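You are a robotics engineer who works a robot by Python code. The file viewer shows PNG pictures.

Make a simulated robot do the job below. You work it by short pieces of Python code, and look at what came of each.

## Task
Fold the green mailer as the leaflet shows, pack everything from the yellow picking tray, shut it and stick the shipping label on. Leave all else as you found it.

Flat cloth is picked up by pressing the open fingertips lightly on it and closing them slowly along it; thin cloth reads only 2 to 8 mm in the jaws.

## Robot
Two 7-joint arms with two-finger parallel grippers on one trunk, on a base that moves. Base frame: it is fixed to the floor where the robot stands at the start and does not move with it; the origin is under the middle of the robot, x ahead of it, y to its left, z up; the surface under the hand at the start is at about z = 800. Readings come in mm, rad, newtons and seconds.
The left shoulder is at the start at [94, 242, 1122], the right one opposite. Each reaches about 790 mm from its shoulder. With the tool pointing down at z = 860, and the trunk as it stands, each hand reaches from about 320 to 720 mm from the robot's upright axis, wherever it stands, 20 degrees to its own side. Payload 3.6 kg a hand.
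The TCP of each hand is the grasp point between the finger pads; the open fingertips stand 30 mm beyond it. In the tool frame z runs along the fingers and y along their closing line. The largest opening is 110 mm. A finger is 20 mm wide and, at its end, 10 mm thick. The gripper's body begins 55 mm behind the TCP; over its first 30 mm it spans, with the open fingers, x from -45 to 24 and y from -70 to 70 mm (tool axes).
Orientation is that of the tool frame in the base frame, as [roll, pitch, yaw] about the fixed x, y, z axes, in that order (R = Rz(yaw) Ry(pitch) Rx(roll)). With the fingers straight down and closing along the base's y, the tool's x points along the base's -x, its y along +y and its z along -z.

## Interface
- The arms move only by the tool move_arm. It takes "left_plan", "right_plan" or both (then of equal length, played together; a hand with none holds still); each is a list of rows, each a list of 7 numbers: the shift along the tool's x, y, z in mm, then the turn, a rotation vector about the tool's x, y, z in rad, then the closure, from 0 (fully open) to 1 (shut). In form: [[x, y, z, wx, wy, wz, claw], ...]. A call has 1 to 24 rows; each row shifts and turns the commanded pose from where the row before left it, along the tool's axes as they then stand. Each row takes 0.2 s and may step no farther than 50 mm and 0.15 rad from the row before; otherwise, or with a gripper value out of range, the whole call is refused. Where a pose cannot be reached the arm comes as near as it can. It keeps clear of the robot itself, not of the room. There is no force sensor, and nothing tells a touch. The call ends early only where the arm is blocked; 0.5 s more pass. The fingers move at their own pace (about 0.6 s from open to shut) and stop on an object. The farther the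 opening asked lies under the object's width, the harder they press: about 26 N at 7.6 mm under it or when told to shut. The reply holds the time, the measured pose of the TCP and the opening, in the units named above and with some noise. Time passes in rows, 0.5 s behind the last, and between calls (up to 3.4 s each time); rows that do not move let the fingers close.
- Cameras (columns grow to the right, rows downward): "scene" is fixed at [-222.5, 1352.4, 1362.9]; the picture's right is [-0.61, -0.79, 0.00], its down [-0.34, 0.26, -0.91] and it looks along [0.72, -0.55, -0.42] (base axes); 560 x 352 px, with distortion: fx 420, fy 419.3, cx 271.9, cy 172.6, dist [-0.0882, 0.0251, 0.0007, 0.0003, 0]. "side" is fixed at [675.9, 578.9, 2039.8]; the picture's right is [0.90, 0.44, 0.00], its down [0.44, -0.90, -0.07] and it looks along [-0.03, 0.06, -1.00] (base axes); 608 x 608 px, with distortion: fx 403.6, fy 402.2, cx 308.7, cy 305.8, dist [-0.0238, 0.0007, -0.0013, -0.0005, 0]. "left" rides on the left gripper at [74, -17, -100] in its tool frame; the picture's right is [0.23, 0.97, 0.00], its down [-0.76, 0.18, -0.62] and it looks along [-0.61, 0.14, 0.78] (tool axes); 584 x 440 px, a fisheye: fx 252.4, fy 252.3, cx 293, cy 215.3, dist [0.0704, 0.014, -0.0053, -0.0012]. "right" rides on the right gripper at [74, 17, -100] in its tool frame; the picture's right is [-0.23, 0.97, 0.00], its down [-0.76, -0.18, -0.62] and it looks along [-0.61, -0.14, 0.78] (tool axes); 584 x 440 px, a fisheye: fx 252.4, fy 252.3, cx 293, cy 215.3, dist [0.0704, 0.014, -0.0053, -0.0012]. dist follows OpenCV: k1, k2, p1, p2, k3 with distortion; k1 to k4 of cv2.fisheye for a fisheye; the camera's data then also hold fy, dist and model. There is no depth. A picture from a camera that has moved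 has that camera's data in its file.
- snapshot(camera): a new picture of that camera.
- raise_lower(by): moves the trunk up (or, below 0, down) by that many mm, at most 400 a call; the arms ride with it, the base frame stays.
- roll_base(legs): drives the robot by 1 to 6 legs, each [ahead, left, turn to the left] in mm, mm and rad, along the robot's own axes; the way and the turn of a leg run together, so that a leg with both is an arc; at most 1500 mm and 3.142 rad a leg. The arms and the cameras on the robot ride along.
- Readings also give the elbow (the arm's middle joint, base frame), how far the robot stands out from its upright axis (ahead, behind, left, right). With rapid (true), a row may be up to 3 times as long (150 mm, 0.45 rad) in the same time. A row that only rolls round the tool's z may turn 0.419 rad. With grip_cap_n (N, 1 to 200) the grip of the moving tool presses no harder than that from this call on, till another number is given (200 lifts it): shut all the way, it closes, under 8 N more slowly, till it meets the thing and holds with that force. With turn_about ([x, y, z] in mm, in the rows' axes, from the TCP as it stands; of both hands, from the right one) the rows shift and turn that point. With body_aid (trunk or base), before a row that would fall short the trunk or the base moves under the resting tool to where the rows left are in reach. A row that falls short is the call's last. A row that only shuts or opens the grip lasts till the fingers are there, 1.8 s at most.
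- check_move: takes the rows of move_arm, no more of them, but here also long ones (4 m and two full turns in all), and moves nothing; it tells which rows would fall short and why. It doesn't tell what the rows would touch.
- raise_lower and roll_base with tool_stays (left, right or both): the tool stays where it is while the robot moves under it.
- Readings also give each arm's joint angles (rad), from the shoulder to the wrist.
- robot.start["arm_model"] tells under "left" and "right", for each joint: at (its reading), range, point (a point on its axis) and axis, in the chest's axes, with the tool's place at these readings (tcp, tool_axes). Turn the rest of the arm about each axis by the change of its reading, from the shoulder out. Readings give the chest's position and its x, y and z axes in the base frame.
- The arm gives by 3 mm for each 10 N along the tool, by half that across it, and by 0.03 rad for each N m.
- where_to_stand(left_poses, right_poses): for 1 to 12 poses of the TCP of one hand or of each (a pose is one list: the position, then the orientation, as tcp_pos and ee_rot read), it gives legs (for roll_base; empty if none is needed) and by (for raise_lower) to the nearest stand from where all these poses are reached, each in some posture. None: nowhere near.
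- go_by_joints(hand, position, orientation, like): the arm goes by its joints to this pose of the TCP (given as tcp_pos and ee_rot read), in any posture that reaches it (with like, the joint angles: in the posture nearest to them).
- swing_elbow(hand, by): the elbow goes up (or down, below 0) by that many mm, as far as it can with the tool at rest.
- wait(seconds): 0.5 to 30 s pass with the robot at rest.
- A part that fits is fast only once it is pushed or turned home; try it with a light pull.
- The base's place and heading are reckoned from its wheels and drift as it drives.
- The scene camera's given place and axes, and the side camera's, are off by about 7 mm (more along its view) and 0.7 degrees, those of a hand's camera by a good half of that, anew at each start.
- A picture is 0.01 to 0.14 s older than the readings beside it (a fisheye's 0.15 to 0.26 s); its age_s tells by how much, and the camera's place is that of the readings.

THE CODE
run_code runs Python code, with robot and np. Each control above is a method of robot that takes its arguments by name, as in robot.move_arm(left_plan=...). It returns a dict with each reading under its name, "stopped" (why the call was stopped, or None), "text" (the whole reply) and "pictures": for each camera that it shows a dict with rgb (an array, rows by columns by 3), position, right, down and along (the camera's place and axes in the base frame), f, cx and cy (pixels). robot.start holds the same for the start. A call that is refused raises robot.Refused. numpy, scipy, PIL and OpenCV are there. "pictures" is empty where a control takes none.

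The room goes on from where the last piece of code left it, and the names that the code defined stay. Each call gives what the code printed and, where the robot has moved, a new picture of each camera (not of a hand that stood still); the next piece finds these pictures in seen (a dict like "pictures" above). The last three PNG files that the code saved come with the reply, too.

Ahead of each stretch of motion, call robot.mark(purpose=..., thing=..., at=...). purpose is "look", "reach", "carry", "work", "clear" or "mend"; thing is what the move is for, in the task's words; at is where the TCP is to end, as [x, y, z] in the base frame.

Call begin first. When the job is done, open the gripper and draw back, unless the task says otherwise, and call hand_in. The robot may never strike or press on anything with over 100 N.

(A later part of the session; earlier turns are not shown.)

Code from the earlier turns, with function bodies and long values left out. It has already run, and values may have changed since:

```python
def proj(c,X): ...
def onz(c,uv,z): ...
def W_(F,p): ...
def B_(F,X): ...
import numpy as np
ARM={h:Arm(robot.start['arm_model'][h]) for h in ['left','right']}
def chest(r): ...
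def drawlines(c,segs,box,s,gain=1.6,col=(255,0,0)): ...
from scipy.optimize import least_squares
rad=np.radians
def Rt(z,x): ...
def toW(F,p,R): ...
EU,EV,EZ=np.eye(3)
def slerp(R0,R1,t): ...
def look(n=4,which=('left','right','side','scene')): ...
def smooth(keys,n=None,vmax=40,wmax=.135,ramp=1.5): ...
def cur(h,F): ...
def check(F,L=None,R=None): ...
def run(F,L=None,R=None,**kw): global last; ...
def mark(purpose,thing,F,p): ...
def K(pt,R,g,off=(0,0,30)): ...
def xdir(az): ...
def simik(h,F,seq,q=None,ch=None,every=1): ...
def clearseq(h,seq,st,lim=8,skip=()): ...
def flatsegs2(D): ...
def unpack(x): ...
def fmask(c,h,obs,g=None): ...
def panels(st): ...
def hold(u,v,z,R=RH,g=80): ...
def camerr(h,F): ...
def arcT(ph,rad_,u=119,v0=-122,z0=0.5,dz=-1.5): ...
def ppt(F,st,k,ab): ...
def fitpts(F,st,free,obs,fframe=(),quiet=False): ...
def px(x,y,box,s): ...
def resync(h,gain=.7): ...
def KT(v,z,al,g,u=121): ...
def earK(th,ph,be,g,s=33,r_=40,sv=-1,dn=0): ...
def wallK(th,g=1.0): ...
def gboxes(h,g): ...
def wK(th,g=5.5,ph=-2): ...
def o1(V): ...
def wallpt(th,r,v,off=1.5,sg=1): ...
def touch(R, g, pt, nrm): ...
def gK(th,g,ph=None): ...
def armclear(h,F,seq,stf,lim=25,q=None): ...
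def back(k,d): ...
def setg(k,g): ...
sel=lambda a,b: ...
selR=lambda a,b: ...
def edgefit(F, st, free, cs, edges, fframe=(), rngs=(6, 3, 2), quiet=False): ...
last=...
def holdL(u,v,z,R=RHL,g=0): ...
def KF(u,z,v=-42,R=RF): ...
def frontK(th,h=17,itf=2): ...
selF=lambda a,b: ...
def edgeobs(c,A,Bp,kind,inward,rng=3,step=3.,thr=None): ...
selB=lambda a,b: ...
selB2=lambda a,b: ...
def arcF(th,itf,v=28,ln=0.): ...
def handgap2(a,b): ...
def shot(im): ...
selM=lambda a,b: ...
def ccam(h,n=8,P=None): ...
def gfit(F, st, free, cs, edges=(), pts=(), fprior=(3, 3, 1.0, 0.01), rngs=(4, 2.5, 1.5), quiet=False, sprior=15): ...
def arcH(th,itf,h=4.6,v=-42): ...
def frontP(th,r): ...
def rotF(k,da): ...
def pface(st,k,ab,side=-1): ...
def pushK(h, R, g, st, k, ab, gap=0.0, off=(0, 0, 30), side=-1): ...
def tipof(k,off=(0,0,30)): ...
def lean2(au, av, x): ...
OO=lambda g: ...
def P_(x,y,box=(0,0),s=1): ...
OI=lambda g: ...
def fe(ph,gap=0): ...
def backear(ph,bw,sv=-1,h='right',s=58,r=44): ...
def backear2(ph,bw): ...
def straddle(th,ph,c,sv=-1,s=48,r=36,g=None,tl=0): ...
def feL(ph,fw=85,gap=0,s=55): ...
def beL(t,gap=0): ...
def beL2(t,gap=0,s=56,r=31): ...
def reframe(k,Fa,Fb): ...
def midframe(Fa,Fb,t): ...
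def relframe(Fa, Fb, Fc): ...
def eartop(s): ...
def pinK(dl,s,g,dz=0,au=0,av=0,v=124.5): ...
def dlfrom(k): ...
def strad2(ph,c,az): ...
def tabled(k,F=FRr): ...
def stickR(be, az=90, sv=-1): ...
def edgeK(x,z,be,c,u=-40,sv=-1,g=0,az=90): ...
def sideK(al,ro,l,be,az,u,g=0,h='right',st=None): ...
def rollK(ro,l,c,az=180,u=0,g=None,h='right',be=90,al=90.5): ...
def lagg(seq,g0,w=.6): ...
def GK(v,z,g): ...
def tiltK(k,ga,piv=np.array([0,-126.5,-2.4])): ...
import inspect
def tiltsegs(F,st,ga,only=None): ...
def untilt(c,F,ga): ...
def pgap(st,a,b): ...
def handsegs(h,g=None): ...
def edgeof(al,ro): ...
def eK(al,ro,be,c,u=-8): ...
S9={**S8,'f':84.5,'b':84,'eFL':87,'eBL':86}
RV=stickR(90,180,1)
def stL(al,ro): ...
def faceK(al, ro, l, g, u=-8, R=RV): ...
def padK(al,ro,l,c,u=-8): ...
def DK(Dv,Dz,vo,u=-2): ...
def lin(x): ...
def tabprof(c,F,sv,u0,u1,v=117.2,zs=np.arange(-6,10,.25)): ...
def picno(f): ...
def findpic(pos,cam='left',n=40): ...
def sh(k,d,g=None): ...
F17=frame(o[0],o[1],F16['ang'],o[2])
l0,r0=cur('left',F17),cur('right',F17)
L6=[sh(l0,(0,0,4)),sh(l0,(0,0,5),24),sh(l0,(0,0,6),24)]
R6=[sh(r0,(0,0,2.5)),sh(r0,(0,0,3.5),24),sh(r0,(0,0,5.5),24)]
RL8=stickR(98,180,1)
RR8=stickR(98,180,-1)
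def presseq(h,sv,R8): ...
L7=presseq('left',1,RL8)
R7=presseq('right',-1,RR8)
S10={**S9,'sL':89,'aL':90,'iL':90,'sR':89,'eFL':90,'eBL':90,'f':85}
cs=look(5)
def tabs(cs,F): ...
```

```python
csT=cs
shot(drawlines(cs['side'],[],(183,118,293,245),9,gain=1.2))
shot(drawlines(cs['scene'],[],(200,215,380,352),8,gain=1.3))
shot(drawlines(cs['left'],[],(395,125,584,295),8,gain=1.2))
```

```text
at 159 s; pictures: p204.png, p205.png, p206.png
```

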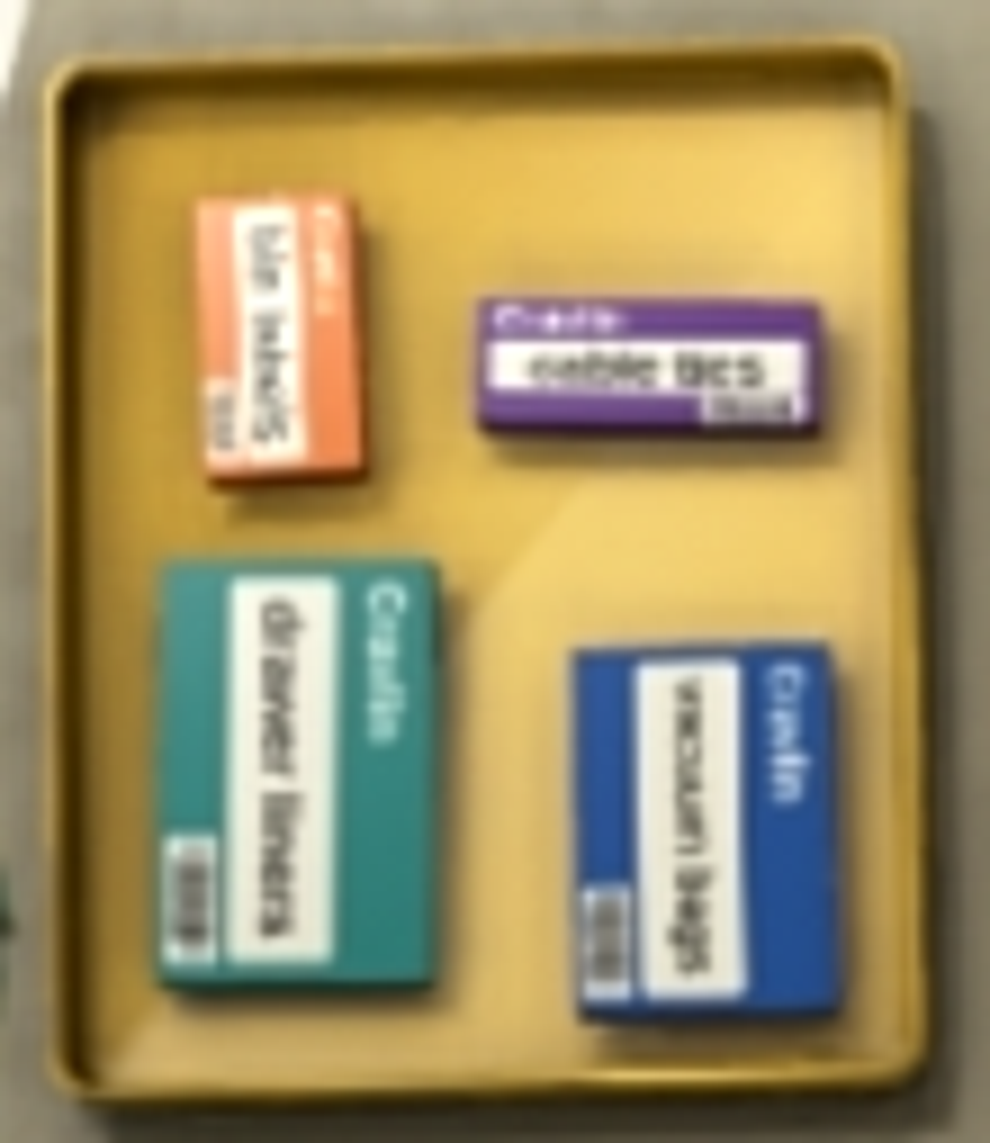

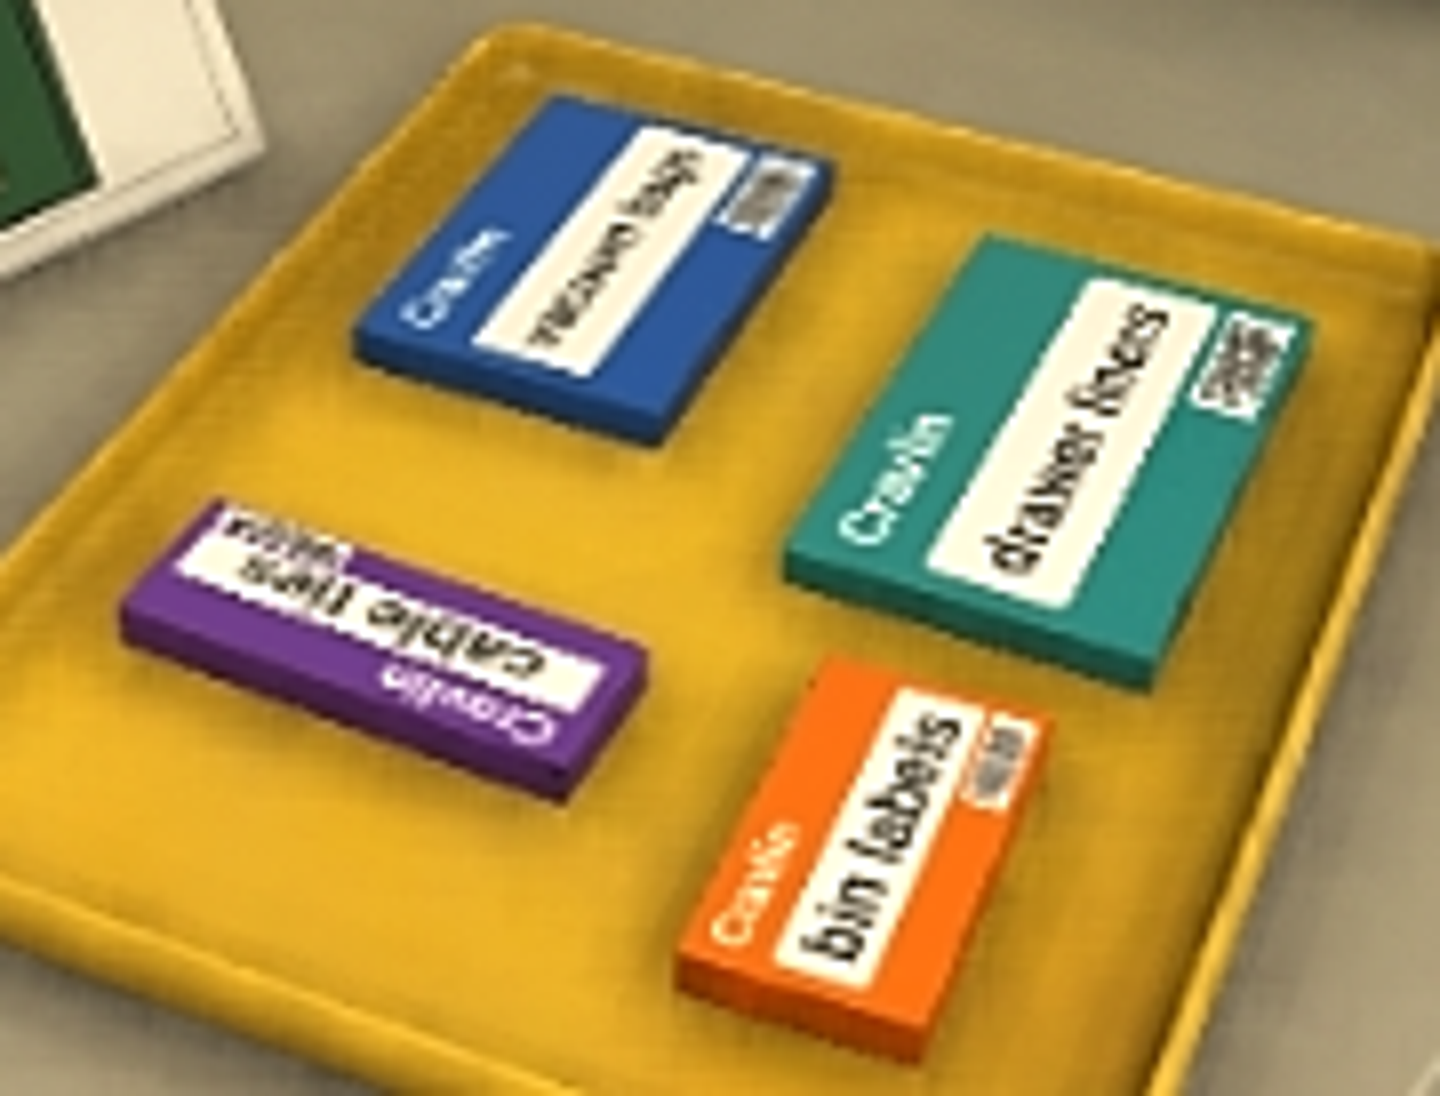

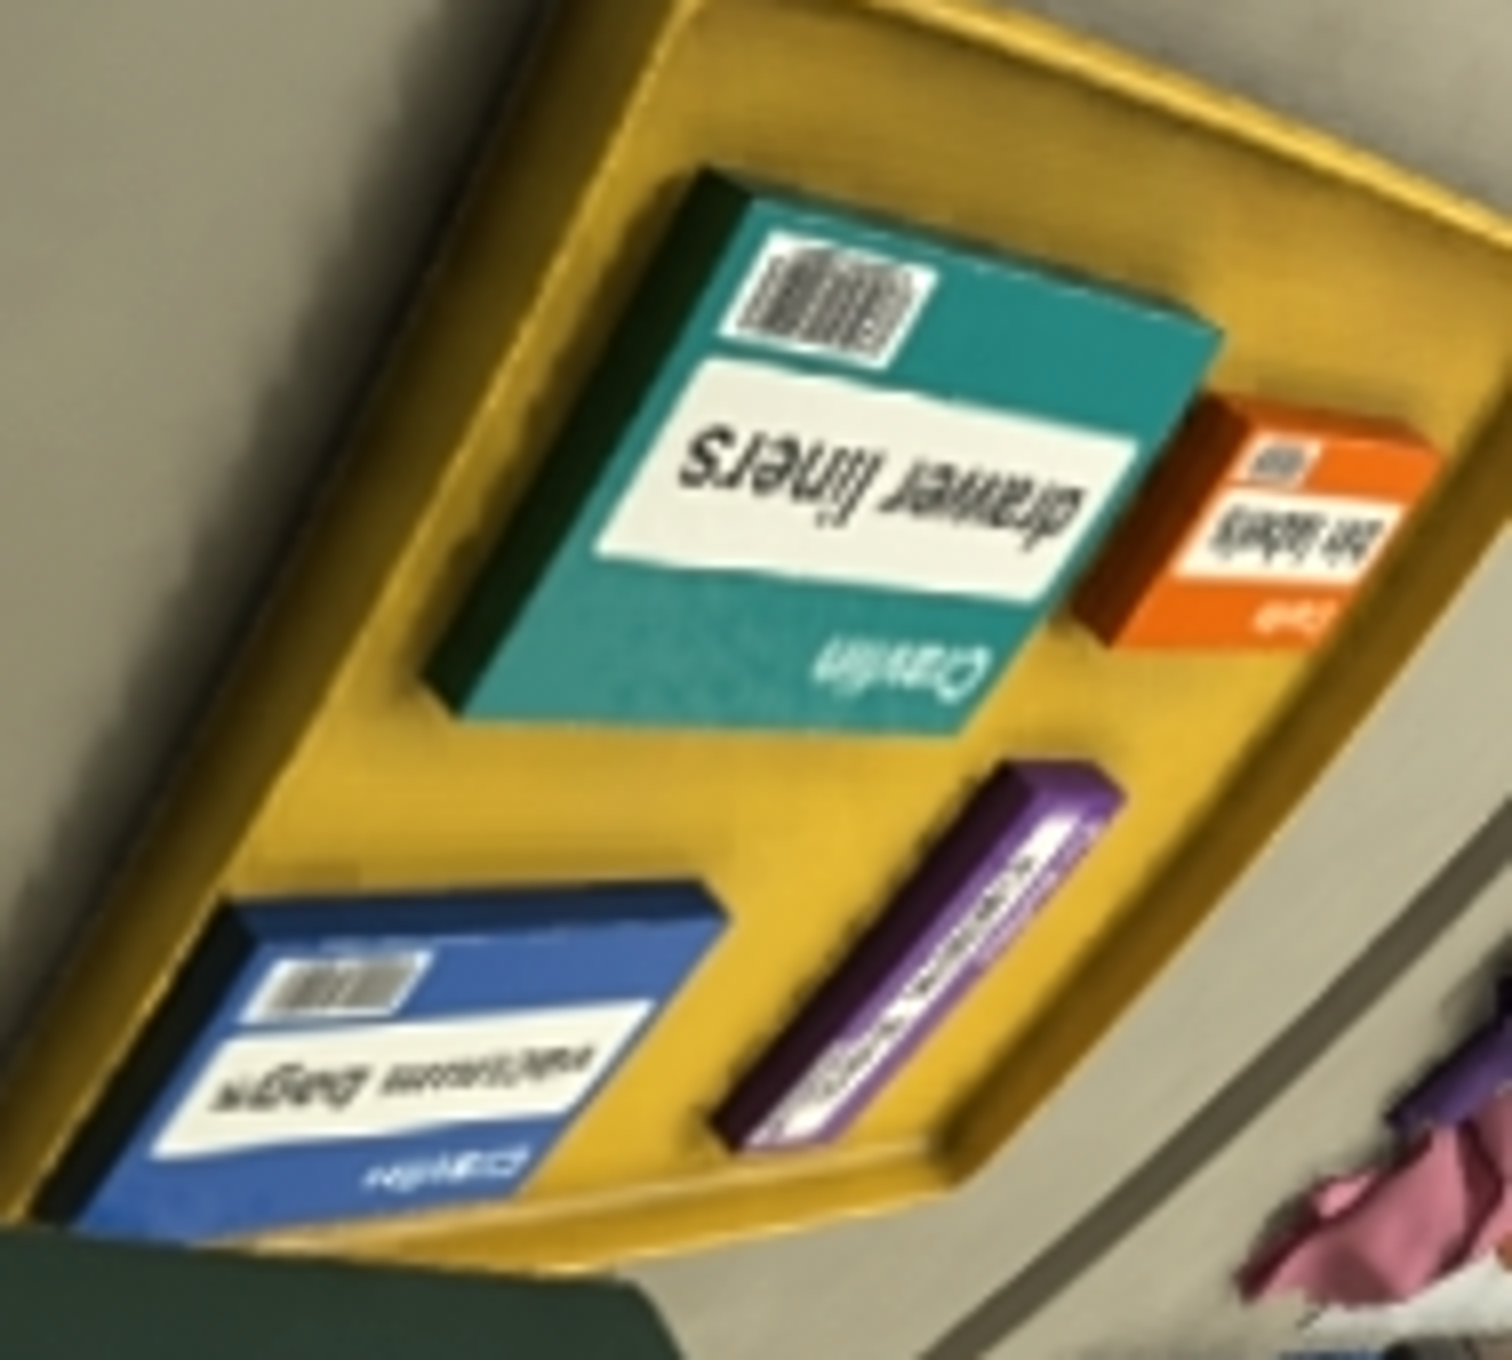

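```python
BX={'side':((183,118),9),'scene':((200,215),8),'left':((395,125),8)}
OBS={'teal':{'side':{'-+t':(165,561),'++t':(440,560),'+-t':(433,985),'--t':(160,984)},'scene':{'+-t':(987,232),'--t':(1317,315),'-+t':(1156,660),'++t':(783,548),'-+b':(1152,695),'++b':(783,582)},'left':{'--t':(752,198),'-+t':(1224,330),'++t':(958,734),'+-t':(460,715),'--b':(703,165),'+-b':(422,678)}},
'blue':{'side':{'-+t':(572,650),'++t':(833,644),'+-t':(843,1010),'--t':(581,1015)},'scene':{'+-t':(555,92),'--t':(836,160),'-+t':(660,416),'++t':(352,325),'-+b':(658,448),'++b':(353,358)},'left':{'--t':(255,938),'-+t':(730,915),'++t':(520,1195),'--b':(225,900),'-+b':(700,878)}},
'orange':{'side':{'-+t':(196,200),'++t':(350,194),'+-t':(361,468),'--t':(206,476)},'scene':{'+-t':(830,652),'--t':(1056,716),'-+t':(922,1025),'++t':(676,952),'-+b':(918,1064),'++b':(676,990)},'left':{'--t':(1235,423),'-+t':(1442,452),'+-t':(1112,648),'--b':(1205,395),'+-b':(1072,612)}},
'purple':{'side':{'-+t':(478,298),'++t':(822,301),'+-t':(821,427),'--t':(477,424)},'scene':{'+-t':(218,497),'--t':(648,649),'-+t':(567,768),'++t':(120,600),'-+b':(565,806),'++b':(123,640)},'left':{'--t':(1040,795),'-+t':(1127,795),'+-t':(742,1152),'++t':(830,1142),'--b':(1005,762),'+-b':(710,1122)}}}
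def corner(p,z0,key):
    u,v,a,lu,lv,h=p; a=rad(a); x=(1 if key[0]=='+' else -1)*lu/2; y=(1 if key[1]=='+' else -1)*lv/2
    return np.array([u+x*np.cos(a)-y*np.sin(a),v+x*np.sin(a)+y*np.cos(a),z0+(h if key[2]=='t' else 0)])
x0=[]
for nm,o in OBS.items():
    P=np.array([B_(F17,onz(csT['side'],P_(*q,*BX['side']),820)) for q in o['side'].values()]).reshape(-1,3); x0+=[*P.mean(0)[:2],5,np.ptp(P[:,0]),np.ptp(P[:,1]),18]
x0=np.array(x0+[1]+[0]*9,float)
def fI(x):
    r=[]
    for i,(nm,o) in enumerate(OBS.items()):
        for j,(ck,ob) in enumerate(o.items()):
            for key,q in ob.items(): r+=list((proj(csT[ck],W_(F17,corner(x[6*i:6*i+6],x[24],key)+x[25+3*j:28+3*j]))-P_(*q,*BX[ck]))/.4)
    return np.r_[r,x[25:28]/4,x[28:31]/4,x[31:34]/1.2,(x[24]-1)/3]
r=least_squares(fI,x0,loss='soft_l1'); x=r.x
IT={nm:x[6*i:6*i+6].copy() for i,nm in enumerate(OBS)}; ZT=x[24]
for nm,p in IT.items(): print(nm,p.round(1))
print('floor',ZT.round(1),'cam offs',x[25:].round(1),'med res',np.median(np.abs(r.fun))*.4)
# tray rim
for q in [(50,65),(900,40),(925,1085),(60,1100)]: print(B_(F17,onz(csT['side'],P_(*q,*BX['side']),801.5+22)).round(0))
```

```text
teal [ 13.4 433.6   5.1  94.1 149.4  10.1]
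blue [156.3 423.4   6.2  89.3 129.4  10.6]
orange [ -7.1 587.    7.9  53.6  99.4  11.2]
purple [121.5 587.6   3.9 118.7  43.5  11.3]
floor -0.6 cam offs [ 0.4 -2.1  2.3 -1.3 -3.2  1.7  0.1  0.4 -0.6] med res 0.15769278664252795
[[-94. 672.  22.]]
[[200. 703.  22.]]
[[239. 336.  22.]]
[[-53. 308.  22.]]
at 159 s; pictures: none, as the robot has not moved
```

```python
print(np.round(robot.start['arm_model']['right']['range'],2)); print(chest(last))
def lidfr(b,ph):
    H=np.array([81.3+80.2*np.cos(rad(b)),0,-1+80.2*np.sin(rad(b))]); a=rad(90+ph)
    return H,np.array([np.cos(a),0,np.sin(a)]),np.array([-np.sin(a),0,np.cos(a)])
def flapK(sv,b,ph,f,ga=20,s=108,d=52,g=0,bk=0):
    H,es,n=lidfr(b,ph); ed=sv*EV*np.cos(rad(f))+n*np.sin(rad(f)); z=-(es*np.cos(rad(ga))+ed*np.sin(rad(ga))); x=ed*np.cos(rad(ga))-es*np.sin(rad(ga))
    return K(H+s*es+sv*114*EV+d*ed-z*bk,Rt(z,x),g)
def tuckK(sv,b,ph,t,eta=50,r=48,v0=80,g=0,bk=0):
    H,es,n=lidfr(b,ph); er=es*np.cos(rad(t))+n*np.sin(rad(t)); z=-(er*np.cos(rad(eta))+sv*EV*np.sin(rad(eta))); x=sv*EV*np.cos(rad(eta))-er*np.sin(rad(eta))
    return K(H+159.5*es+r*er+sv*v0*EV-z*bk,Rt(z,x),g)
def chestup(dz,db=0):
    c=chest(last); return (c[0]+np.array([-db*np.cos(.257),-db*np.sin(.257),dz]),)+tuple(c[1:])
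for dz in (0,120,200):
    print('== trunk',dz); ch=chestup(dz)
    sq=[cur('right',F17),K([0,-150,170],stickR(75,210,-1),20),K([60,-170,280],stickR(60,250,-1),30),tuckK(-1,84,-6,0,bk=40),tuckK(-1,84,-6,0),tuckK(-1,84,-6,40),tuckK(-1,84,-6,80),tuckK(-1,84,-6,80,bk=50),
        flapK(-1,84,-6,0,bk=50),flapK(-1,84,-6,0),flapK(-1,84,-6,45),flapK(-1,84,-6,93),flapK(-1,91,20,93),flapK(-1,91,42,93),flapK(-1,91,42,93,bk=50)]
    simik('right',F17,sq,ch=ch)
    sq=[cur('left',F17),K([5,40,60],stickR(90,90,1),60),flapK(1,84,-6,17,bk=50),flapK(1,84,-6,17),flapK(1,84,-6,55),flapK(1,84,-6,93),flapK(1,91,20,93),flapK(1,91,42,93),flapK(1,91,42,93,bk=50),K([105,0,50],RV,100)]
    simik('left',F17,sq,ch=ch)
```

```text
[[-1.15  2.97]
 [-0.4   2.57]
 [-2.57  2.57]
 [ 0.03  2.51]
 [-2.86  2.86]
 [-2.86  2.86]
 [-3.    3.  ]]
(array([  29.6,  272.6, 1127.8]), array([[ 0.95, -0.26,  0.2 ],
       [ 0.25,  0.97,  0.05],
       [-0.2 ,  0.  ,  0.98]]))
== trunk 0
0 [ 1.94  0.33 -1.87  1.79 -2.03  1.73 -2.36] 0.0 [-102. -354.  365.]
1 [ 2.26  0.69 -1.98  1.9  -1.5   1.34 -3.  ] 21.7 [-181. -449.  432.]
2 [ 2.47  0.94 -2.07  2.14 -1.79  0.95 -3.  ] 49.9 [-255. -499.  443.]
3 [ 2.45  0.29 -2.51  1.13 -2.47 -1.51 -1.04] 0.0 [-150. -346.  493.]
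4 [ 2.4   0.28 -2.44  1.2  -2.57 -1.36 -1.07] 0.0 [-142. -342.  484.]
5 [ 2.59  0.56 -2.42  1.89 -2.86 -0.38 -1.97] 0.0 [-207. -417.  507.]
6 [ 2.2   0.88 -2.05  2.14 -2.86  0.12 -3.  ] 26.3 [-215. -490.  401.]
7 [ 2.34  1.05 -2.18  2.27 -2.86  0.06 -3.  ] 24.6 [-265. -519.  403.]
8 [ 2.43  0.21 -2.57  1.1  -2.86 -1.61 -0.89] 6.1 [-141. -324.  492.]
9 [ 2.35  0.17 -2.57  1.09 -2.86 -1.54 -0.93] 15.7 [-125. -314.  470.]
10 [ 2.51  0.13 -2.57  1.26 -2.86 -1.39 -0.16] 61.1 [-149. -298.  512.]
11 [ 2.97 -0.29 -2.57  1.73 -2.86 -0.95  0.8 ] 107.0 [-249. -155.  587.]
12 [ 2.97 -0.22 -2.55  2.37 -2.35  0.54 -0.58] 0.1 [-249. -177.  593.]
13 [ 2.64 -0.4  -2.45  2.51 -2.86  1.54 -0.48] 8.0 [-178. -130.  521.]
14 [ 2.49 -0.32 -2.28  2.51 -2.86  1.87 -0.77] 35.9 [-149. -153.  498.]
0 [ 1.74  0.68 -1.63  2.03  2.17 -2.03  2.15] 0.0 [-56. 377. 311.]
1 [ 1.44  0.48 -1.31  1.91  2.09 -2.19  0.68] 0.0 [-48. 321. 234.]
2 [ 1.69  0.9  -1.05  1.71  2.54 -2.18  0.48] 0.0 [-97. 439. 318.]
3 [ 1.57  0.89 -1.05  1.76  2.39 -2.05  0.42] 0.0 [-97. 436. 293.]
4 [ 1.73  0.91 -1.24  2.03  2.2  -1.95  1.26] 0.0 [-98. 439. 322.]
5 [ 1.98  0.72 -1.53  2.04  2.21 -2.01  2.15] 0.0 [-67. 388. 375.]
6 [ 1.5   0.64 -1.25  2.51  2.11 -2.81  3.  ] 10.3 [-59. 368. 258.]
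7 [ 1.22  0.59 -1.66  2.51  1.17 -2.86  3.  ] 48.4 [-88. 356. 174.]
8 [ 0.47  0.16 -1.2   2.51  0.35 -2.86  2.11] 60.5 [-242.  247.   24.]
9 [ 0.97 -0.4  -0.08  1.28  1.03 -2.86  1.62] 22.5 [-132.   87.  137.]
== trunk 120
0 [ 1.71  0.28 -1.97  1.67 -2.18  1.55 -2.27] 0.0 [ -96. -340.  410.]
1 [ 1.84  0.67 -1.84  1.89 -1.83  1.3  -2.97] 0.0 [-151. -444.  450.]
2 [ 2.52  0.49 -2.57  2.14 -1.54  0.28 -3.  ] 71.7 [-186. -403.  616.]
3 [ 2.25  0.33 -2.49  1.24 -2.62 -1.25 -1.28] 0.0 [-126. -362.  560.]
4 [ 2.21  0.29 -2.47  1.26 -2.65 -1.14 -1.32] 0.0 [-116. -348.  549.]
5 [ 2.24  0.61 -2.35  1.91 -2.86 -0.17 -2.34] 0.0 [-164. -434.  544.]
6 [ 1.93  0.82 -2.05  1.93 -2.86 -0.11 -3.  ] 53.4 [-187. -480.  466.]
7 [ 2.02  1.   -2.13  2.05 -2.86 -0.18 -3.  ] 55.7 [-234. -513.  474.]
8 [ 2.14  0.17 -2.57  0.91 -2.86 -1.56 -1.02] 27.7 [ -99. -315.  529.]
9 [ 2.02  0.12 -2.57  0.84 -2.86 -1.52 -1.06] 33.4 [ -88. -302.  494.]
10 [ 2.14  0.15 -2.57  1.07 -2.86 -1.27 -0.42] 74.4 [ -98. -310.  530.]
11 [ 2.97 -0.4  -2.57  2.2  -2.86 -0.08  0.38] 124.9 [-250. -124.  695.]
12 [ 2.38 -0.14 -2.56  2.29 -2.76  1.11 -0.71] 0.0 [-121. -217.  598.]
13 [ 2.23 -0.4  -2.57  2.24 -2.86  1.61 -0.65] 32.7 [-115. -139.  544.]
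14 [ 2.3  -0.4  -2.57  2.37 -2.86  1.6  -0.57] 40.1 [-123. -139.  562.]
0 [ 1.4   0.64 -1.61  1.91  1.79 -1.9   2.03] 0.0 [-70. 369. 344.]
1 [ 1.27  0.47 -1.47  1.77  1.69 -1.86  0.43] 0.0 [-68. 319. 304.]
2 [ 1.46  0.97 -1.15  1.79  2.21 -1.81  0.21] 0.0 [-116.  454.  393.]
3 [ 1.36  0.92 -1.17  1.78  2.07 -1.71  0.17] 0.0 [-114.  444.  369.]
4 [ 1.45  0.93 -1.31  2.06  1.81 -1.69  1.12] 0.0 [-111.  445.  383.]
5 [ 1.62  0.72 -1.51  2.07  1.82 -1.92  2.12] 0.0 [-66. 390. 405.]
6 [ 1.46  0.7  -1.76  2.47  1.24 -2.21  2.7 ] 0.0 [-74. 386. 358.]
7 [ 1.06  0.64 -1.9   2.4   0.61 -2.53  2.87] 0.0 [-122.  376.  261.]
8 [ 0.72  0.63 -1.68  2.51  0.43 -2.65  2.66] 1.4 [-187.  380.  207.]
9 [ 1.2   0.18 -1.18  1.2   1.57 -1.94  1.64] 0.0 [-67. 233. 282.]
== trunk 200
0 [ 1.54  0.23 -2.02  1.5  -2.25  1.42 -2.26] 0.0 [-101. -323.  437.]
1 [ 1.69  0.62 -1.92  1.81 -1.91  1.14 -2.93] 0.0 [-144. -434.  491.]
2 [ 2.32  0.48 -2.57  2.04 -1.65  0.25 -3.  ] 58.4 [-154. -403.  650.]
3 [ 2.1   0.31 -2.51  1.21 -2.63 -1.15 -1.44] 0.0 [-109. -357.  596.]
4 [ 2.04  0.26 -2.49  1.21 -2.65 -1.06 -1.48] 0.0 [-100. -342.  581.]
5 [ 1.96  0.63 -2.25  1.83 -2.86 -0.1  -2.57] 0.0 [-149. -439.  553.]
6 [ 1.67  0.75 -1.96  1.67 -2.86 -0.34 -3.  ] 65.3 [-171. -464.  484.]
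7 [ 1.69  0.93 -1.99  1.8  -2.86 -0.41 -3.  ] 68.9 [-214. -500.  494.]
8 [ 1.89  0.11 -2.57  0.69 -2.86 -1.56 -1.11] 36.2 [ -84. -300.  535.]
9 [ 1.73  0.03 -2.57  0.49 -2.86 -1.57 -1.13] 41.9 [ -83. -275.  484.]
10 [ 1.92  0.54 -2.14  1.72 -1.86  0.9  -3.  ] 23.8 [-130. -414.  548.]
11 [ 1.89  0.29 -2.1   1.76 -2.16  1.22 -1.97] 0.0 [ -96. -344.  544.]
12 [ 2.08 -0.11 -2.57  2.12 -2.86  1.27 -0.86] 8.8 [ -86. -231.  590.]
13 [ 1.98 -0.4  -2.57  2.05 -2.86  1.68 -0.81] 61.7 [ -98. -141.  557.]
14 [ 2.05 -0.4  -2.57  2.19 -2.86  1.7  -0.73] 49.4 [-101. -141.  574.]
0 [ 1.21  0.59 -1.59  1.74  1.56 -1.77  1.89] 0.0 [-87. 357. 375.]
1 [ 1.19  0.42 -1.58  1.59  1.5  -1.61  0.27] 0.0 [-78. 306. 359.]
2 [ 1.38  0.97 -1.29  1.75  2.02 -1.55  0.04] 0.0 [-122.  454.  453.]
3 [ 1.29  0.9  -1.31  1.7   1.9  -1.46  0.  ] 0.0 [-117.  440.  429.]
4 [ 1.33  0.91 -1.42  1.98  1.57 -1.47  1.02] 0.0 [-116.  441.  435.]
5 [ 1.42  0.7  -1.53  1.99  1.56 -1.79  2.04] 0.0 [-76. 386. 434.]
6 [ 1.16  0.71 -1.73  2.31  0.86 -2.05  2.52] 0.1 [-109.  391.  372.]
7 [ 0.87  0.63 -1.86  2.14  0.22 -2.17  2.68] 0.0 [-160.  378.  306.]
8 [ 0.66  0.65 -1.75  2.27  0.12 -2.29  2.59] 0.0 [-204.  387.  282.]
9 [ 1.18  0.11 -1.36  0.95  1.48 -1.6   1.43] 0.0 [-74. 212. 352.]
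at 159 s; pictures: none, as the robot has not moved
```

```python
FL=np.diag([-1.,-1,1])
def flip(k): return (k[0],k[1]@FL,k[2])
def dense(sq): 
    o=[]; idx=[]
    for a,b in zip(sq[:-1],sq[1:]):
        o+=[(a[0]+(b[0]-a[0])*f,slerp(a[1],b[1],f),b[2]) for f in (.25,.5,.75,1.)]
    return o
def simk(h,F,sq,ch=None,q=None):
    q=np.array(last[h+'_joint angles']) if q is None else q; ch=ch or chest(last)
    for i,(p,R,g) in enumerate(dense(sq)):
        q,e,er,P=ARM[h].ik(*toW(F,p,R),q,ch,center=.15)
        if i%4==3 or e>1: print(i//4+1,q.round(2),round(e,1),B_(F,P[3]).round(0))
    return q
for dz,eta in ((0,60),(200,30),(200,60),(200,90)):
    print('== trunk',dz,eta); ch=chestup(dz)
    T=lambda t,bk=0: flip(tuckK(-1,84,-6,t,eta=eta,bk=bk)); Fk=lambda *a,**k: flip(flapK(-1,*a,**k))
    sq=[cur('right',F17),K([0,-150,170],stickR(80,150,-1),20),K([60,-170,280],stickR(60,110,-1),30),T(0,40),T(0),T(40),T(80),T(80,50),
        Fk(84,-6,0,bk=50),Fk(84,-6,0),Fk(84,-6,45),Fk(84,-6,93),Fk(91,20,93),Fk(91,42,93),Fk(91,42,93,bk=50)]
    simk('right',F17,sq,ch=ch)
```

```text
== trunk 0 60
1 [ 1.98  0.64 -1.62  1.88 -1.84  1.72 -2.02] 0.0 [-150. -436.  377.]
2 [ 2.01  0.68 -1.45  1.51 -1.58  1.79 -1.69] 0.0 [-161. -447.  386.]
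3 [ 1.78  0.55 -1.25  1.2  -1.25  1.62 -1.44] 0.0 [-130. -415.  332.]
4 [ 1.73  0.51 -1.25  1.25 -1.25  1.51 -1.36] 0.0 [-123. -404.  320.]
5 [ 1.57  0.77 -1.15  1.83 -1.44  0.95 -1.39] 0.0 [-176. -468.  284.]
6 [ 1.3   0.9  -1.14  2.1  -1.69  0.38 -1.63] 0.0 [-224. -494.  235.]
7 [ 1.22  1.06 -1.04  2.17 -1.41  0.41 -1.89] 0.0 [-267. -520.  243.]
8 [ 2.03  0.47 -1.64  1.17 -1.66  1.93 -1.57] 0.0 [-125. -392.  395.]
9 [ 1.94  0.48 -1.63  1.26 -1.66  1.81 -1.46] 0.0 [-122. -395.  369.]
10 [ 1.97  0.61 -1.58  1.73 -1.87  1.63 -0.26] 0.0 [-145. -430.  375.]
11 [ 2.08  0.4  -1.67  1.8  -2.09  1.78  0.77] 0.0 [-119. -373.  408.]
12 [ 2.19  0.42 -1.91  2.37 -2.61  1.69  1.47] 0.0 [-131. -378.  432.]
13 [ 2.64 -0.26 -2.46  2.51 -2.86  1.42  2.59] 2.3 [-173. -172.  535.]
13 [ 2.64 -0.4  -2.45  2.51 -2.86  1.54  2.67] 8.0 [-178. -130.  520.]
14 [ 2.62 -0.4  -2.43  2.51 -2.86  1.59  2.64] 13.1 [-174. -130.  517.]
14 [ 2.59 -0.4  -2.4   2.51 -2.86  1.66  2.6 ] 21.6 [-170. -130.  511.]
14 [ 2.54 -0.35 -2.34  2.51 -2.86  1.76  2.48] 29.1 [-158. -143.  505.]
14 [ 2.49 -0.32 -2.28  2.51 -2.86  1.87  2.37] 35.9 [-149. -153.  498.]
== trunk 200 30
1 [ 1.59  0.6  -1.78  1.8  -2.1   1.36 -1.9 ] 0.0 [-143. -427.  467.]
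2 [ 1.6   0.73 -1.49  1.62 -1.71  1.41 -1.64] 0.0 [-167. -459.  481.]
3 [ 1.71  0.39 -1.5   1.2  -1.65  1.6  -1.38] 0.0 [-106. -371.  505.]
4 [ 1.65  0.35 -1.51  1.2  -1.66  1.52 -1.34] 0.0 [-103. -360.  486.]
5 [ 1.55  0.68 -1.59  1.98 -2.42  0.93 -0.62] 0.0 [-160. -446.  463.]
6 [ 0.43  0.63 -0.57  2.15 -2.86  1.14 -1.28] 93.5 [-329. -424.  273.]
6 [ 0.17  0.22 -0.33  2.13 -2.86  1.08 -1.88] 50.6 [-383. -304.  215.]
6 [ 0.1  -0.02 -0.28  2.09 -2.86  0.91 -2.21] 0.0 [-394. -228.  209.]
7 [-0.01  0.07 -0.25  2.26 -2.83  0.94 -2.18] 0.0 [-432. -253.  212.]
8 [ 0.41  0.8  -0.64  2.24 -2.86  1.03 -1.17] 66.9 [-347. -462.  301.]
8 [ 1.4   0.45 -1.17  1.21 -2.22  1.88 -1.59] 0.0 [-131. -388.  425.]
9 [ 1.38  0.43 -1.31  1.18 -2.1   1.69 -1.51] 0.0 [-130. -380.  417.]
10 [ 1.34  0.58 -1.36  1.68 -2.36  1.54 -0.28] 0.0 [-158. -421.  411.]
11 [ 1.53  0.4  -1.64  1.76 -2.58  1.68  0.85] 0.1 [-116. -371.  447.]
12 [ 2.08 -0.11 -2.57  2.12 -2.86  1.27  2.28] 8.8 [ -86. -231.  590.]
13 [ 2.05 -0.2  -2.57  2.1  -2.86  1.38  2.31] 22.8 [ -87. -202.  582.]
13 [ 2.03 -0.3  -2.57  2.08 -2.86  1.51  2.33] 37.9 [ -91. -172.  573.]
13 [ 2.01 -0.39 -2.57  2.08 -2.86  1.63  2.36] 54.5 [ -98. -143.  565.]
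13 [ 1.98 -0.4  -2.57  2.05 -2.86  1.68  2.33] 61.7 [ -98. -141.  557.]
14 [ 2.   -0.4  -2.57  2.09 -2.86  1.69  2.36] 57.5 [ -99. -141.  562.]
14 [ 2.02 -0.4  -2.57  2.12 -2.86  1.69  2.38] 53.9 [ -99. -141.  566.]
14 [ 2.03 -0.4  -2.57  2.15 -2.86  1.7   2.4 ] 51.1 [-100. -141.  570.]
14 [ 2.05 -0.4  -2.57  2.19 -2.86  1.7   2.42] 49.4 [-101. -141.  574.]
== trunk 200 60
1 [ 1.59  0.6  -1.78  1.8  -2.1   1.36 -1.9 ] 0.0 [-143. -427.  467.]
2 [ 1.6   0.73 -1.49  1.62 -1.71  1.41 -1.64] 0.0 [-167. -459.  481.]
3 [ 1.41  0.54 -1.27  1.18 -1.29  1.43 -1.66] 0.0 [-144. -412.  430.]
4 [ 1.37  0.48 -1.27  1.18 -1.3   1.34 -1.62] 0.0 [-138. -394.  417.]
5 [ 1.12  0.72 -1.16  1.71 -1.45  0.75 -1.75] 0.0 [-207. -452.  378.]
6 [ 0.65  0.67 -0.85  1.78 -1.31  0.49 -2.66] 0.0 [-284. -434.  297.]
7 [ 0.48  0.73 -0.64  1.87 -1.35  0.63 -2.72] 0.0 [-326. -448.  294.]
8 [ 1.51  0.48 -1.38  1.21 -1.99  1.73 -1.52] 0.0 [-127. -396.  452.]
9 [ 1.46  0.44 -1.45  1.18 -1.95  1.59 -1.47] 0.0 [-126. -384.  435.]
10 [ 1.42  0.6  -1.48  1.68 -2.26  1.44 -0.22] 0.0 [-152. -424.  431.]
11 [ 1.57  0.39 -1.7   1.76 -2.53  1.63  0.89] 0.0 [-112. -370.  458.]
12 [ 2.08 -0.11 -2.57  2.12 -2.86  1.27  2.28] 8.8 [ -86. -231.  590.]
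13 [ 2.05 -0.2  -2.57  2.1  -2.86  1.38  2.31] 22.8 [ -87. -202.  582.]
13 [ 2.03 -0.3  -2.57  2.08 -2.86  1.51  2.33] 37.9 [ -91. -172.  573.]
13 [ 2.01 -0.39 -2.57  2.08 -2.86  1.63  2.36] 54.5 [ -98. -143.  565.]
13 [ 1.98 -0.4  -2.57  2.05 -2.86  1.68  2.33] 61.7 [ -98. -141.  557.]
14 [ 2.   -0.4  -2.57  2.09 -2.86  1.69  2.36] 57.5 [ -99. -141.  562.]
14 [ 2.02 -0.4  -2.57  2.12 -2.86  1.69  2.38] 53.9 [ -99. -141.  566.]
14 [ 2.03 -0.4  -2.57  2.15 -2.86  1.7   2.4 ] 51.1 [-100. -141.  570.]
14 [ 2.05 -0.4  -2.57  2.19 -2.86  1.7   2.42] 49.4 [-101. -141.  574.]
== trunk 200 90
1 [ 1.59  0.6  -1.78  1.8  -2.1   1.36 -1.9 ] 0.0 [-143. -427.  467.]
2 [ 1.6   0.73 -1.49  1.62 -1.71  1.41 -1.64] 0.0 [-167. -459.  481.]
3 [ 1.15  0.46 -1.1   0.91 -0.94  1.57 -2.15] 0.0 [-164. -387.  362.]
4 [ 1.12  0.4  -1.07  0.96 -0.96  1.46 -2.08] 0.0 [-161. -371.  353.]
5 [ 0.97  0.46 -0.91  1.16 -1.1   1.41 -2.67] 0.0 [-193. -385.  325.]
6 [ 0.64  0.33 -0.39  1.22 -1.64  1.59 -3.  ] 51.5 [-252. -351.  263.]
6 [ 0.48  0.4  -0.33  1.3  -1.64  1.48 -3.  ] 111.4 [-300. -369.  250.]
7 [ 0.46  0.42 -0.3   1.3  -1.64  1.5  -3.  ] 115.9 [-306. -374.  250.]
7 [ 0.45  0.43 -0.27  1.29 -1.64  1.52 -3.  ] 120.3 [-311. -378.  251.]
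7 [ 0.43  0.45 -0.24  1.29 -1.64  1.54 -3.  ] 124.7 [-317. -382.  251.]
7 [ 0.41  0.46 -0.21  1.28 -1.64  1.56 -3.  ] 129.1 [-323. -386.  252.]
8 [ 1.36  0.44 -1.1   1.21 -2.3   1.94 -1.62] 0.0 [-132. -384.  416.]
9 [ 1.36  0.42 -1.26  1.18 -2.15  1.73 -1.52] 0.0 [-132. -379.  411.]
10 [ 1.31  0.58 -1.32  1.68 -2.38  1.56 -0.3 ] 0.0 [-160. -420.  405.]
11 [ 1.52  0.4  -1.63  1.76 -2.59  1.69  0.84] 0.1 [-116. -371.  444.]
12 [ 2.08 -0.11 -2.57  2.12 -2.86  1.27  2.28] 8.8 [ -86. -231.  590.]
13 [ 2.05 -0.2  -2.57  2.1  -2.86  1.38  2.31] 22.8 [ -87. -202.  582.]
13 [ 2.03 -0.3  -2.57  2.08 -2.86  1.51  2.33] 37.9 [ -91. -172.  573.]
13 [ 2.01 -0.39 -2.57  2.08 -2.86  1.63  2.36] 54.5 [ -98. -143.  565.]
13 [ 1.98 -0.4  -2.57  2.05 -2.86  1.68  2.33] 61.7 [ -98. -141.  557.]
14 [ 2.   -0.4  -2.57  2.09 -2.86  1.69  2.36] 57.5 [ -99. -141.  562.]
14 [ 2.02 -0.4  -2.57  2.12 -2.86  1.69  2.38] 53.9 [ -99. -141.  566.]
14 [ 2.03 -0.4  -2.57  2.15 -2.86  1.7   2.4 ] 51.1 [-100. -141.  570.]
14 [ 2.05 -0.4  -2.57  2.19 -2.86  1.7   2.42] 49.4 [-101. -141.  574.]
at 159 s; pictures: none, as the robot has not moved
```

```python
LIM={h:np.array(robot.start['arm_model'][h]['range']) for h in ARM}
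def simq(h,F,sq,ch=None,q=None):
    q=np.array(last[h+'_joint angles']) if q is None else q; ch=ch or chest(last); o=[]
    for i,(p,R,g) in enumerate(dense(sq)):
        q,e,er,P=ARM[h].ik(*toW(F,p,R),q,ch,center=.15); m=np.minimum(q-LIM[h][:,0],LIM[h][:,1]-q)
        if i%4==3: o.append(f'{i//4+1}:'+(f'E{e:.0f}' if e>1 else f'q{m.argmin()+1} {m.min():.2f}'))
    return ' | '.join(o),q
for db in (100,160,220):
  for dz in (-80,0,100):
    ch=chestup(dz,db); eta=60
    T=lambda t,bk=0: flip(tuckK(-1,84,-6,t,eta=eta,bk=bk)); Fk=lambda *a,**k: flip(flapK(-1,*a,ga=15,**k)); Fl=lambda *a,**k: flapK(1,*a,ga=20,**k)
    sq=[cur('right',F17),K([0,-150,170],stickR(80,150,-1),20),T(0),T(80),Fk(84,-6,0),Fk(84,-6,93),Fk(91,42,93),Fk(91,42,93,bk=50),K([-70,0,130],lean2(-35,0,EV),60)]
    print(db,dz,'R',simq('right',F17,sq,ch=ch)[0])
    sq=[cur('left',F17),K([5,40,60],stickR(90,90,1),60),Fl(84,-6,17,bk=50),Fl(84,-6,17),Fl(84,-6,93),Fl(91,42,93),Fl(91,42,93,bk=50),K([-20,130,83],stickR(70,180,1),0),K([105,0,50],RV,100)]
    print(db,dz,'L',simq('left',F17,sq,ch=ch)[0])
```

```text
100 -80 R 1:q7 0.54 | 2:E40 | 3:q4 0.86 | 4:E46 | 5:q3 0.47 | 6:q5 0.08 | 7:q4 0.09 | 8:q1 0.40
100 -80 L 1:q6 0.59 | 2:q5 0.20 | 3:q5 0.33 | 4:q5 0.52 | 5:q4 0.04 | 6:E19 | 7:q5 0.57 | 8:q2 0.34
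100 0 R 1:q7 0.65 | 2:E21 | 3:q7 0.70 | 4:E26 | 5:q3 0.41 | 6:E5 | 7:q3 0.00 | 8:q2 0.11
100 0 L 1:q6 0.72 | 2:q5 0.41 | 3:q5 0.53 | 4:q5 0.74 | 5:q4 0.10 | 6:E11 | 7:q4 0.71 | 8:q2 0.31
100 100 R 1:q7 0.73 | 2:E15 | 3:q7 0.43 | 4:E19 | 5:q3 0.43 | 6:E26 | 7:E24 | 8:q2 0.06
100 100 L 1:q2 0.71 | 2:q5 0.64 | 3:q5 0.76 | 4:q4 0.88 | 5:q4 0.29 | 6:q4 0.13 | 7:q4 0.80 | 8:E11
160 -80 R 1:q7 0.26 | 2:E65 | 3:E77 | 4:E66 | 5:q5 0.24 | 6:q5 0.01 | 7:q5 0.12 | 8:q2 0.44
160 -80 L 1:q6 0.58 | 2:E22 | 3:q6 0.22 | 4:q6 0.47 | 5:q4 0.25 | 6:q4 0.10 | 7:q5 0.59 | 8:E49
160 0 R 1:q7 0.39 | 2:E65 | 3:E85 | 4:E55 | 5:q3 0.28 | 6:E2 | 7:q5 0.00 | 8:q3 0.15
160 0 L 1:q2 0.60 | 2:q4 0.53 | 3:q4 0.65 | 4:q5 0.82 | 5:q4 0.30 | 6:q4 0.14 | 7:q5 0.76 | 8:E42
160 100 R 1:q7 0.47 | 2:E83 | 3:q7 0.15 | 4:E87 | 5:E17 | 6:E191 | 7:E235 | 8:E164
160 100 L 1:q2 0.55 | 2:q4 0.71 | 3:q4 0.70 | 4:q2 0.83 | 5:q4 0.47 | 6:q4 0.29 | 7:q5 0.97 | 8:E50
220 -80 R 1:E18 | 2:E161 | 3:q7 0.27 | 4:E178 | 5:E72 | 6:E153 | 7:E178 | 8:E116
220 -80 L 1:q4 0.19 | 2:E50 | 3:E79 | 4:q2 0.29 | 5:q4 0.47 | 6:q4 0.31 | 7:E7 | 8:E114
220 0 R 1:E8 | 2:E136 | 3:E40 | 4:E160 | 5:E56 | 6:q5 0.00 | 7:q5 0.00 | 8:q3 0.24
220 0 L 1:q4 0.18 | 2:E59 | 3:E49 | 4:E17 | 5:E187 | 6:E218 | 7:E45 | 8:E80
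220 100 R 1:E7 | 2:E96 | 3:E42 | 4:E170 | 5:E50 | 6:E11 | 7:E13 | 8:q3 0.07
220 100 L 1:E17 | 2:E48 | 3:E47 | 4:E21 | 5:E165 | 6:E199 | 7:E34 | 8:E92
at 159 s; pictures: none, as the robot has not moved
```

```python
for h in ARM:
    m=robot.start['arm_model'][h]; print(h,np.round(m['at'],2)); print(np.round(m['range'],2).tolist()); print(np.round(m['point'],0).tolist()); print(np.round(m['axis'],2).tolist()); print(m['tcp'],m['tool_axes'])
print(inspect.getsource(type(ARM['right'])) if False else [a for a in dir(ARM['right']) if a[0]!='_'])
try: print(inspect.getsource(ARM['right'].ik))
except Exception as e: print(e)
rng=np.random.default_rng(0)
def allik(h,F,k,ch=None,n=60):
    ch=ch or chest(last); S=[]
    for _ in range(n):
        q=np.array(last[h+'_joint angles']); q[4:]=rng.uniform(-2.8,2.8,3)
        for _ in range(3): q,e,er,P=ARM[h].ik(*toW(F,k[0],k[1]),q,ch,center=.15)
        if e<1 and not any(np.abs(q-s)[4:].max()<.7 for s in S): S.append(q)
    return np.round(S,2)
print(allik('right',F17,cur('right',F17))); print(allik('left',F17,cur('left',F17)))
```

```text
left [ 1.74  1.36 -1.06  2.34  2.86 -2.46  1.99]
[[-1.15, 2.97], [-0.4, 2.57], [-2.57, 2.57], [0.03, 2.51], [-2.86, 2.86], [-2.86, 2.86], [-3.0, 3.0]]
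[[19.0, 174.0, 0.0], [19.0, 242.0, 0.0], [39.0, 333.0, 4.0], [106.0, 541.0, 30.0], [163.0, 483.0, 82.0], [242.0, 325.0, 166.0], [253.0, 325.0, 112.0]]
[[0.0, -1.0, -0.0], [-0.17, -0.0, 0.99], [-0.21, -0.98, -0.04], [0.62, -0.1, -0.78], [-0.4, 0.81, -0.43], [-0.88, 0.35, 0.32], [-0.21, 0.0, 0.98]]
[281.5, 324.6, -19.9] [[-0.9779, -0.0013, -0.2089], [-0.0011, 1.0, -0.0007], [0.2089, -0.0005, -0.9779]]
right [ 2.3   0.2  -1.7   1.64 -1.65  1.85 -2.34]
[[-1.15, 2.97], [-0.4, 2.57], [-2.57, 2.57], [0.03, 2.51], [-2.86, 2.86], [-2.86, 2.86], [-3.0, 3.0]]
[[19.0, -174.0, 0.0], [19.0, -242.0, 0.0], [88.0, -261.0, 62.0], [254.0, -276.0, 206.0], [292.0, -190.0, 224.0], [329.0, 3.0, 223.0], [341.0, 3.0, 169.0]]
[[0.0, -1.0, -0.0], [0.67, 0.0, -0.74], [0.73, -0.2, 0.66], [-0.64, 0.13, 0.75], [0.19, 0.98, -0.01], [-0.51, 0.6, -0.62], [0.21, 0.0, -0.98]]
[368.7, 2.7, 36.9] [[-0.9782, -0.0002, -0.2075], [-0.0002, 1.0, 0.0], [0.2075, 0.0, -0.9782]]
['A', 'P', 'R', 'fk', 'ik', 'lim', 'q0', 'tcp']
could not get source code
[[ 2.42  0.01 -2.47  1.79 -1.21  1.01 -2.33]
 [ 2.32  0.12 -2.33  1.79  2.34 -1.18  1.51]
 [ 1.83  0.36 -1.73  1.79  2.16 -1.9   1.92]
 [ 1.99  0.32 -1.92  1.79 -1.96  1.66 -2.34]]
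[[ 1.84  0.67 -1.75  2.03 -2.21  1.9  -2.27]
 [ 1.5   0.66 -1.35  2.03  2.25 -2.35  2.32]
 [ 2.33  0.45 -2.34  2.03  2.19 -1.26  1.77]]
at 159 s; pictures: none, as the robot has not moved
```

```python
for du in (80,130,180):
  for dz in (-60,0,80):
    ch=chestup(dz,0); eta=60
    T=lambda t,bk=0: flip(tuckK(-1,84,-6,t,eta=eta,bk=bk)); Fk=lambda *a,**k: flip(flapK(-1,*a,ga=10,d=55,**k)); Fl=lambda *a,**k: flapK(1,*a,ga=20,**k)
    D=lambda k,f=1: sh(k,(du*f,0,0))
    sq=[cur('right',F17),K([0,-150,170],stickR(80,150,-1),20),T(0),T(80),Fk(84,-6,0),Fk(84,-6,93),D(Fk(91,20,93),.55),D(Fk(91,42,93)),D(Fk(91,42,93,bk=50)),D(K([-70,-20,130],lean2(-35,0,EV),60))]
    o,q=simq('right',F17,sq,ch=ch); print(du,dz,'R',o)
    sq=[cur('left',F17),K([5,40,60],stickR(90,90,1),60),Fl(84,-6,17,bk=50),Fl(84,-6,17),Fl(84,-6,93),D(Fl(91,20,93),.55),D(Fl(91,42,93)),D(Fl(91,42,93,bk=50)),D(K([-20,130,83],stickR(70,180,1),0)),D(K([105,0,50],RV,100))]
    print(du,dz,'L',simq('left',F17,sq,ch=ch)[0])
```

```text
80 -60 R 1:q4 0.70 | 2:q2 0.87 | 3:q4 0.41 | 4:q2 0.76 | 5:q2 0.74 | 6:q4 0.44 | 7:q5 0.06 | 8:q4 0.09 | 9:q1 0.43
80 -60 L 1:q5 0.59 | 2:q5 0.16 | 3:q5 0.31 | 4:q5 0.49 | 5:q4 0.12 | 6:E8 | 7:E43 | 8:q5 0.58 | 9:q2 0.46
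80 0 R 1:q4 0.63 | 2:q2 0.91 | 3:q4 0.41 | 4:q2 0.80 | 5:q2 0.76 | 6:q4 0.40 | 7:q5 0.00 | 8:q5 0.04 | 9:q2 0.29
80 0 L 1:q4 0.61 | 2:q5 0.33 | 3:q5 0.47 | 4:q4 0.48 | 5:q4 0.09 | 6:q4 0.02 | 7:E31 | 8:q4 0.62 | 9:q2 0.43
80 80 R 1:q4 0.61 | 2:q2 0.92 | 3:q4 0.49 | 4:q2 0.82 | 5:q5 0.67 | 6:q5 0.25 | 7:E12 | 8:E7 | 9:q2 0.07
80 80 L 1:q4 0.68 | 2:q5 0.55 | 3:q5 0.69 | 4:q4 0.44 | 5:q4 0.12 | 6:q4 0.17 | 7:q4 0.02 | 8:q4 0.68 | 9:q2 0.40
130 -60 R 1:q4 0.70 | 2:q2 0.87 | 3:q4 0.41 | 4:q2 0.76 | 5:q2 0.74 | 6:q4 0.55 | 7:q5 0.09 | 8:q5 0.21 | 9:q2 0.44
130 -60 L 1:q5 0.59 | 2:q5 0.16 | 3:q5 0.31 | 4:q5 0.49 | 5:q4 0.21 | 6:q4 0.12 | 7:E5 | 8:q5 0.63 | 9:E17
130 0 R 1:q4 0.63 | 2:q2 0.91 | 3:q4 0.41 | 4:q2 0.80 | 5:q2 0.76 | 6:q5 0.47 | 7:q5 0.00 | 8:q5 0.06 | 9:q3 0.32
130 0 L 1:q4 0.61 | 2:q5 0.33 | 3:q5 0.47 | 4:q4 0.48 | 5:q4 0.18 | 6:q4 0.17 | 7:q4 0.01 | 8:q5 0.75 | 9:E17
130 80 R 1:q4 0.61 | 2:q2 0.92 | 3:q4 0.49 | 4:q2 0.82 | 5:q5 0.67 | 6:q5 0.28 | 7:E7 | 8:E5 | 9:q3 0.12
130 80 L 1:q4 0.68 | 2:q5 0.55 | 3:q5 0.69 | 4:q4 0.44 | 5:q4 0.21 | 6:q4 0.31 | 7:q4 0.14 | 8:q4 0.92 | 9:E27
180 -60 R 1:q4 0.70 | 2:q2 0.87 | 3:q4 0.41 | 4:q2 0.76 | 5:q2 0.74 | 6:q5 0.63 | 7:q5 0.14 | 8:q5 0.24 | 9:q2 0.42
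180 -60 L 1:q5 0.59 | 2:q5 0.16 | 3:q5 0.31 | 4:q5 0.49 | 5:q4 0.30 | 6:q4 0.29 | 7:q4 0.14 | 8:q5 0.56 | 9:E45
180 0 R 1:q4 0.63 | 2:q2 0.91 | 3:q4 0.41 | 4:q2 0.80 | 5:q2 0.76 | 6:q5 0.49 | 7:q5 0.01 | 8:q5 0.09 | 9:q3 0.32
180 0 L 1:q4 0.61 | 2:q5 0.33 | 3:q5 0.47 | 4:q4 0.48 | 5:q4 0.28 | 6:q4 0.34 | 7:q4 0.17 | 8:q5 0.70 | 9:E47
180 80 R 1:q4 0.61 | 2:q2 0.92 | 3:q4 0.49 | 4:q2 0.82 | 5:q5 0.67 | 6:q5 0.32 | 7:q3 0.00 | 8:q3 0.00 | 9:q3 0.10
180 80 L 1:q4 0.68 | 2:q5 0.55 | 3:q5 0.69 | 4:q4 0.44 | 5:q4 0.31 | 6:q4 0.47 | 7:q4 0.28 | 8:q5 0.85 | 9:E71
at 159 s; pictures: none, as the robot has not moved
```

```python
def VK(u,v,z,az,g): return K([u,v,z],Rt(-EZ,xdir(az)),g)
print(xdir(90).round(2),xdir(180).round(2))
TK=lambda t,bk=0,g=0,eta=60,b=84,ph=-6: flip(tuckK(-1,b,ph,t,eta=eta,bk=bk,g=g))
p=IT['teal']
kl=[cur('left',F17),K([-2,126,96],RL8,0),VK(-12,175,118,172,20),VK(-12,270,118,140,70),VK(4,380,92,104,105),VK(p[0],p[1]-4,58,90+p[2],110),VK(p[0],p[1],45,90+p[2],110)]
kr=[cur('right',F17),K([-2,-126,96],RR8,0),K([0,-150,170],stickR(85,160,-1),10),K([40,-182,275],stickR(58,118,-1),25),TK(0,62,30)]
L8=smooth(kl,n=18,vmax=40); R8=smooth(kr,n=18,vmax=40)
for l,r in zip(L8,R8): print(tipof(l),round(l[2]),'|',tipof(r),round(r[2]))
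check(F17,L8,R8); clearseq('left',L8,S10,15); clearseq('right',R8,S10,15); armclear('right',F17,R8,S10); armclear('left',F17,L8,S10)
```

```text
[0. 1. 0.] [-1.  0.  0.]
[ -0.8 124.5  86. ] 0 | [  -1.5 -125.    87.6] 0
[ -5.4 135.9 106.4] 6 | [  -2.1 -129.5  116.6] 2
[-11.4 167.4 117.2] 17 | [  -1.6 -137.6  139.8] 5
[-12.  189.6 118. ] 26 | [  -0.7 -146.2  159.9] 8
[-12.  208.2 118. ] 36 | [   0.4 -152.8  178.4] 11
[-12.  225.1 118. ] 45 | [   2.7 -159.5  196.7] 13
[-12. 241. 118.] 54 | [   6.9 -166.3  214.5] 15
[-12.  257.1 118. ] 63 | [  12.7 -172.7  231.3] 18
[-12.  274.3 117.9] 71 | [  19.8 -177.9  246.7] 20
[-11.  291.5 116.7] 77 | [  27.8 -181.4  260.1] 22
[ -9.  308.3 114. ] 83 | [  36.4 -182.4  271.2] 24
[ -6.1 325.3 110. ] 89 | [  44.6 -180.4  280.2] 25
[ -2.8 343.  104.7] 94 | [  54.1 -176.   288.8] 26
[  0.8 361.9  98.3] 100 | [  65.6 -169.5  297. ] 27
[  4.5 382.6  91. ] 105 | [  78.7 -161.   304.3] 28
[ 10.3 410.4  76.7] 108 | [  93.3 -150.5  310.4] 29
[ 13.4 430.8  55.1] 110 | [ 109.1 -138.2  314.9] 30
[ 13.4 433.6  45. ] 110 | [ 114.6 -133.7  316. ] 30
left 18 rows, max step 35.9 0.103
right 18 rows, max step 29.8 0.126
every row is in reach
left 0 ['eFL:tip-:15', 'eBL:tip-:15', 'sL:tip+:5', 'aL:tip-:4', 'iL:tip-:4']
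right 0 ['sR:tip-:6', 'aR:tip+:5', 'iR:tip+:5']
at 159 s; pictures: scene, side
```

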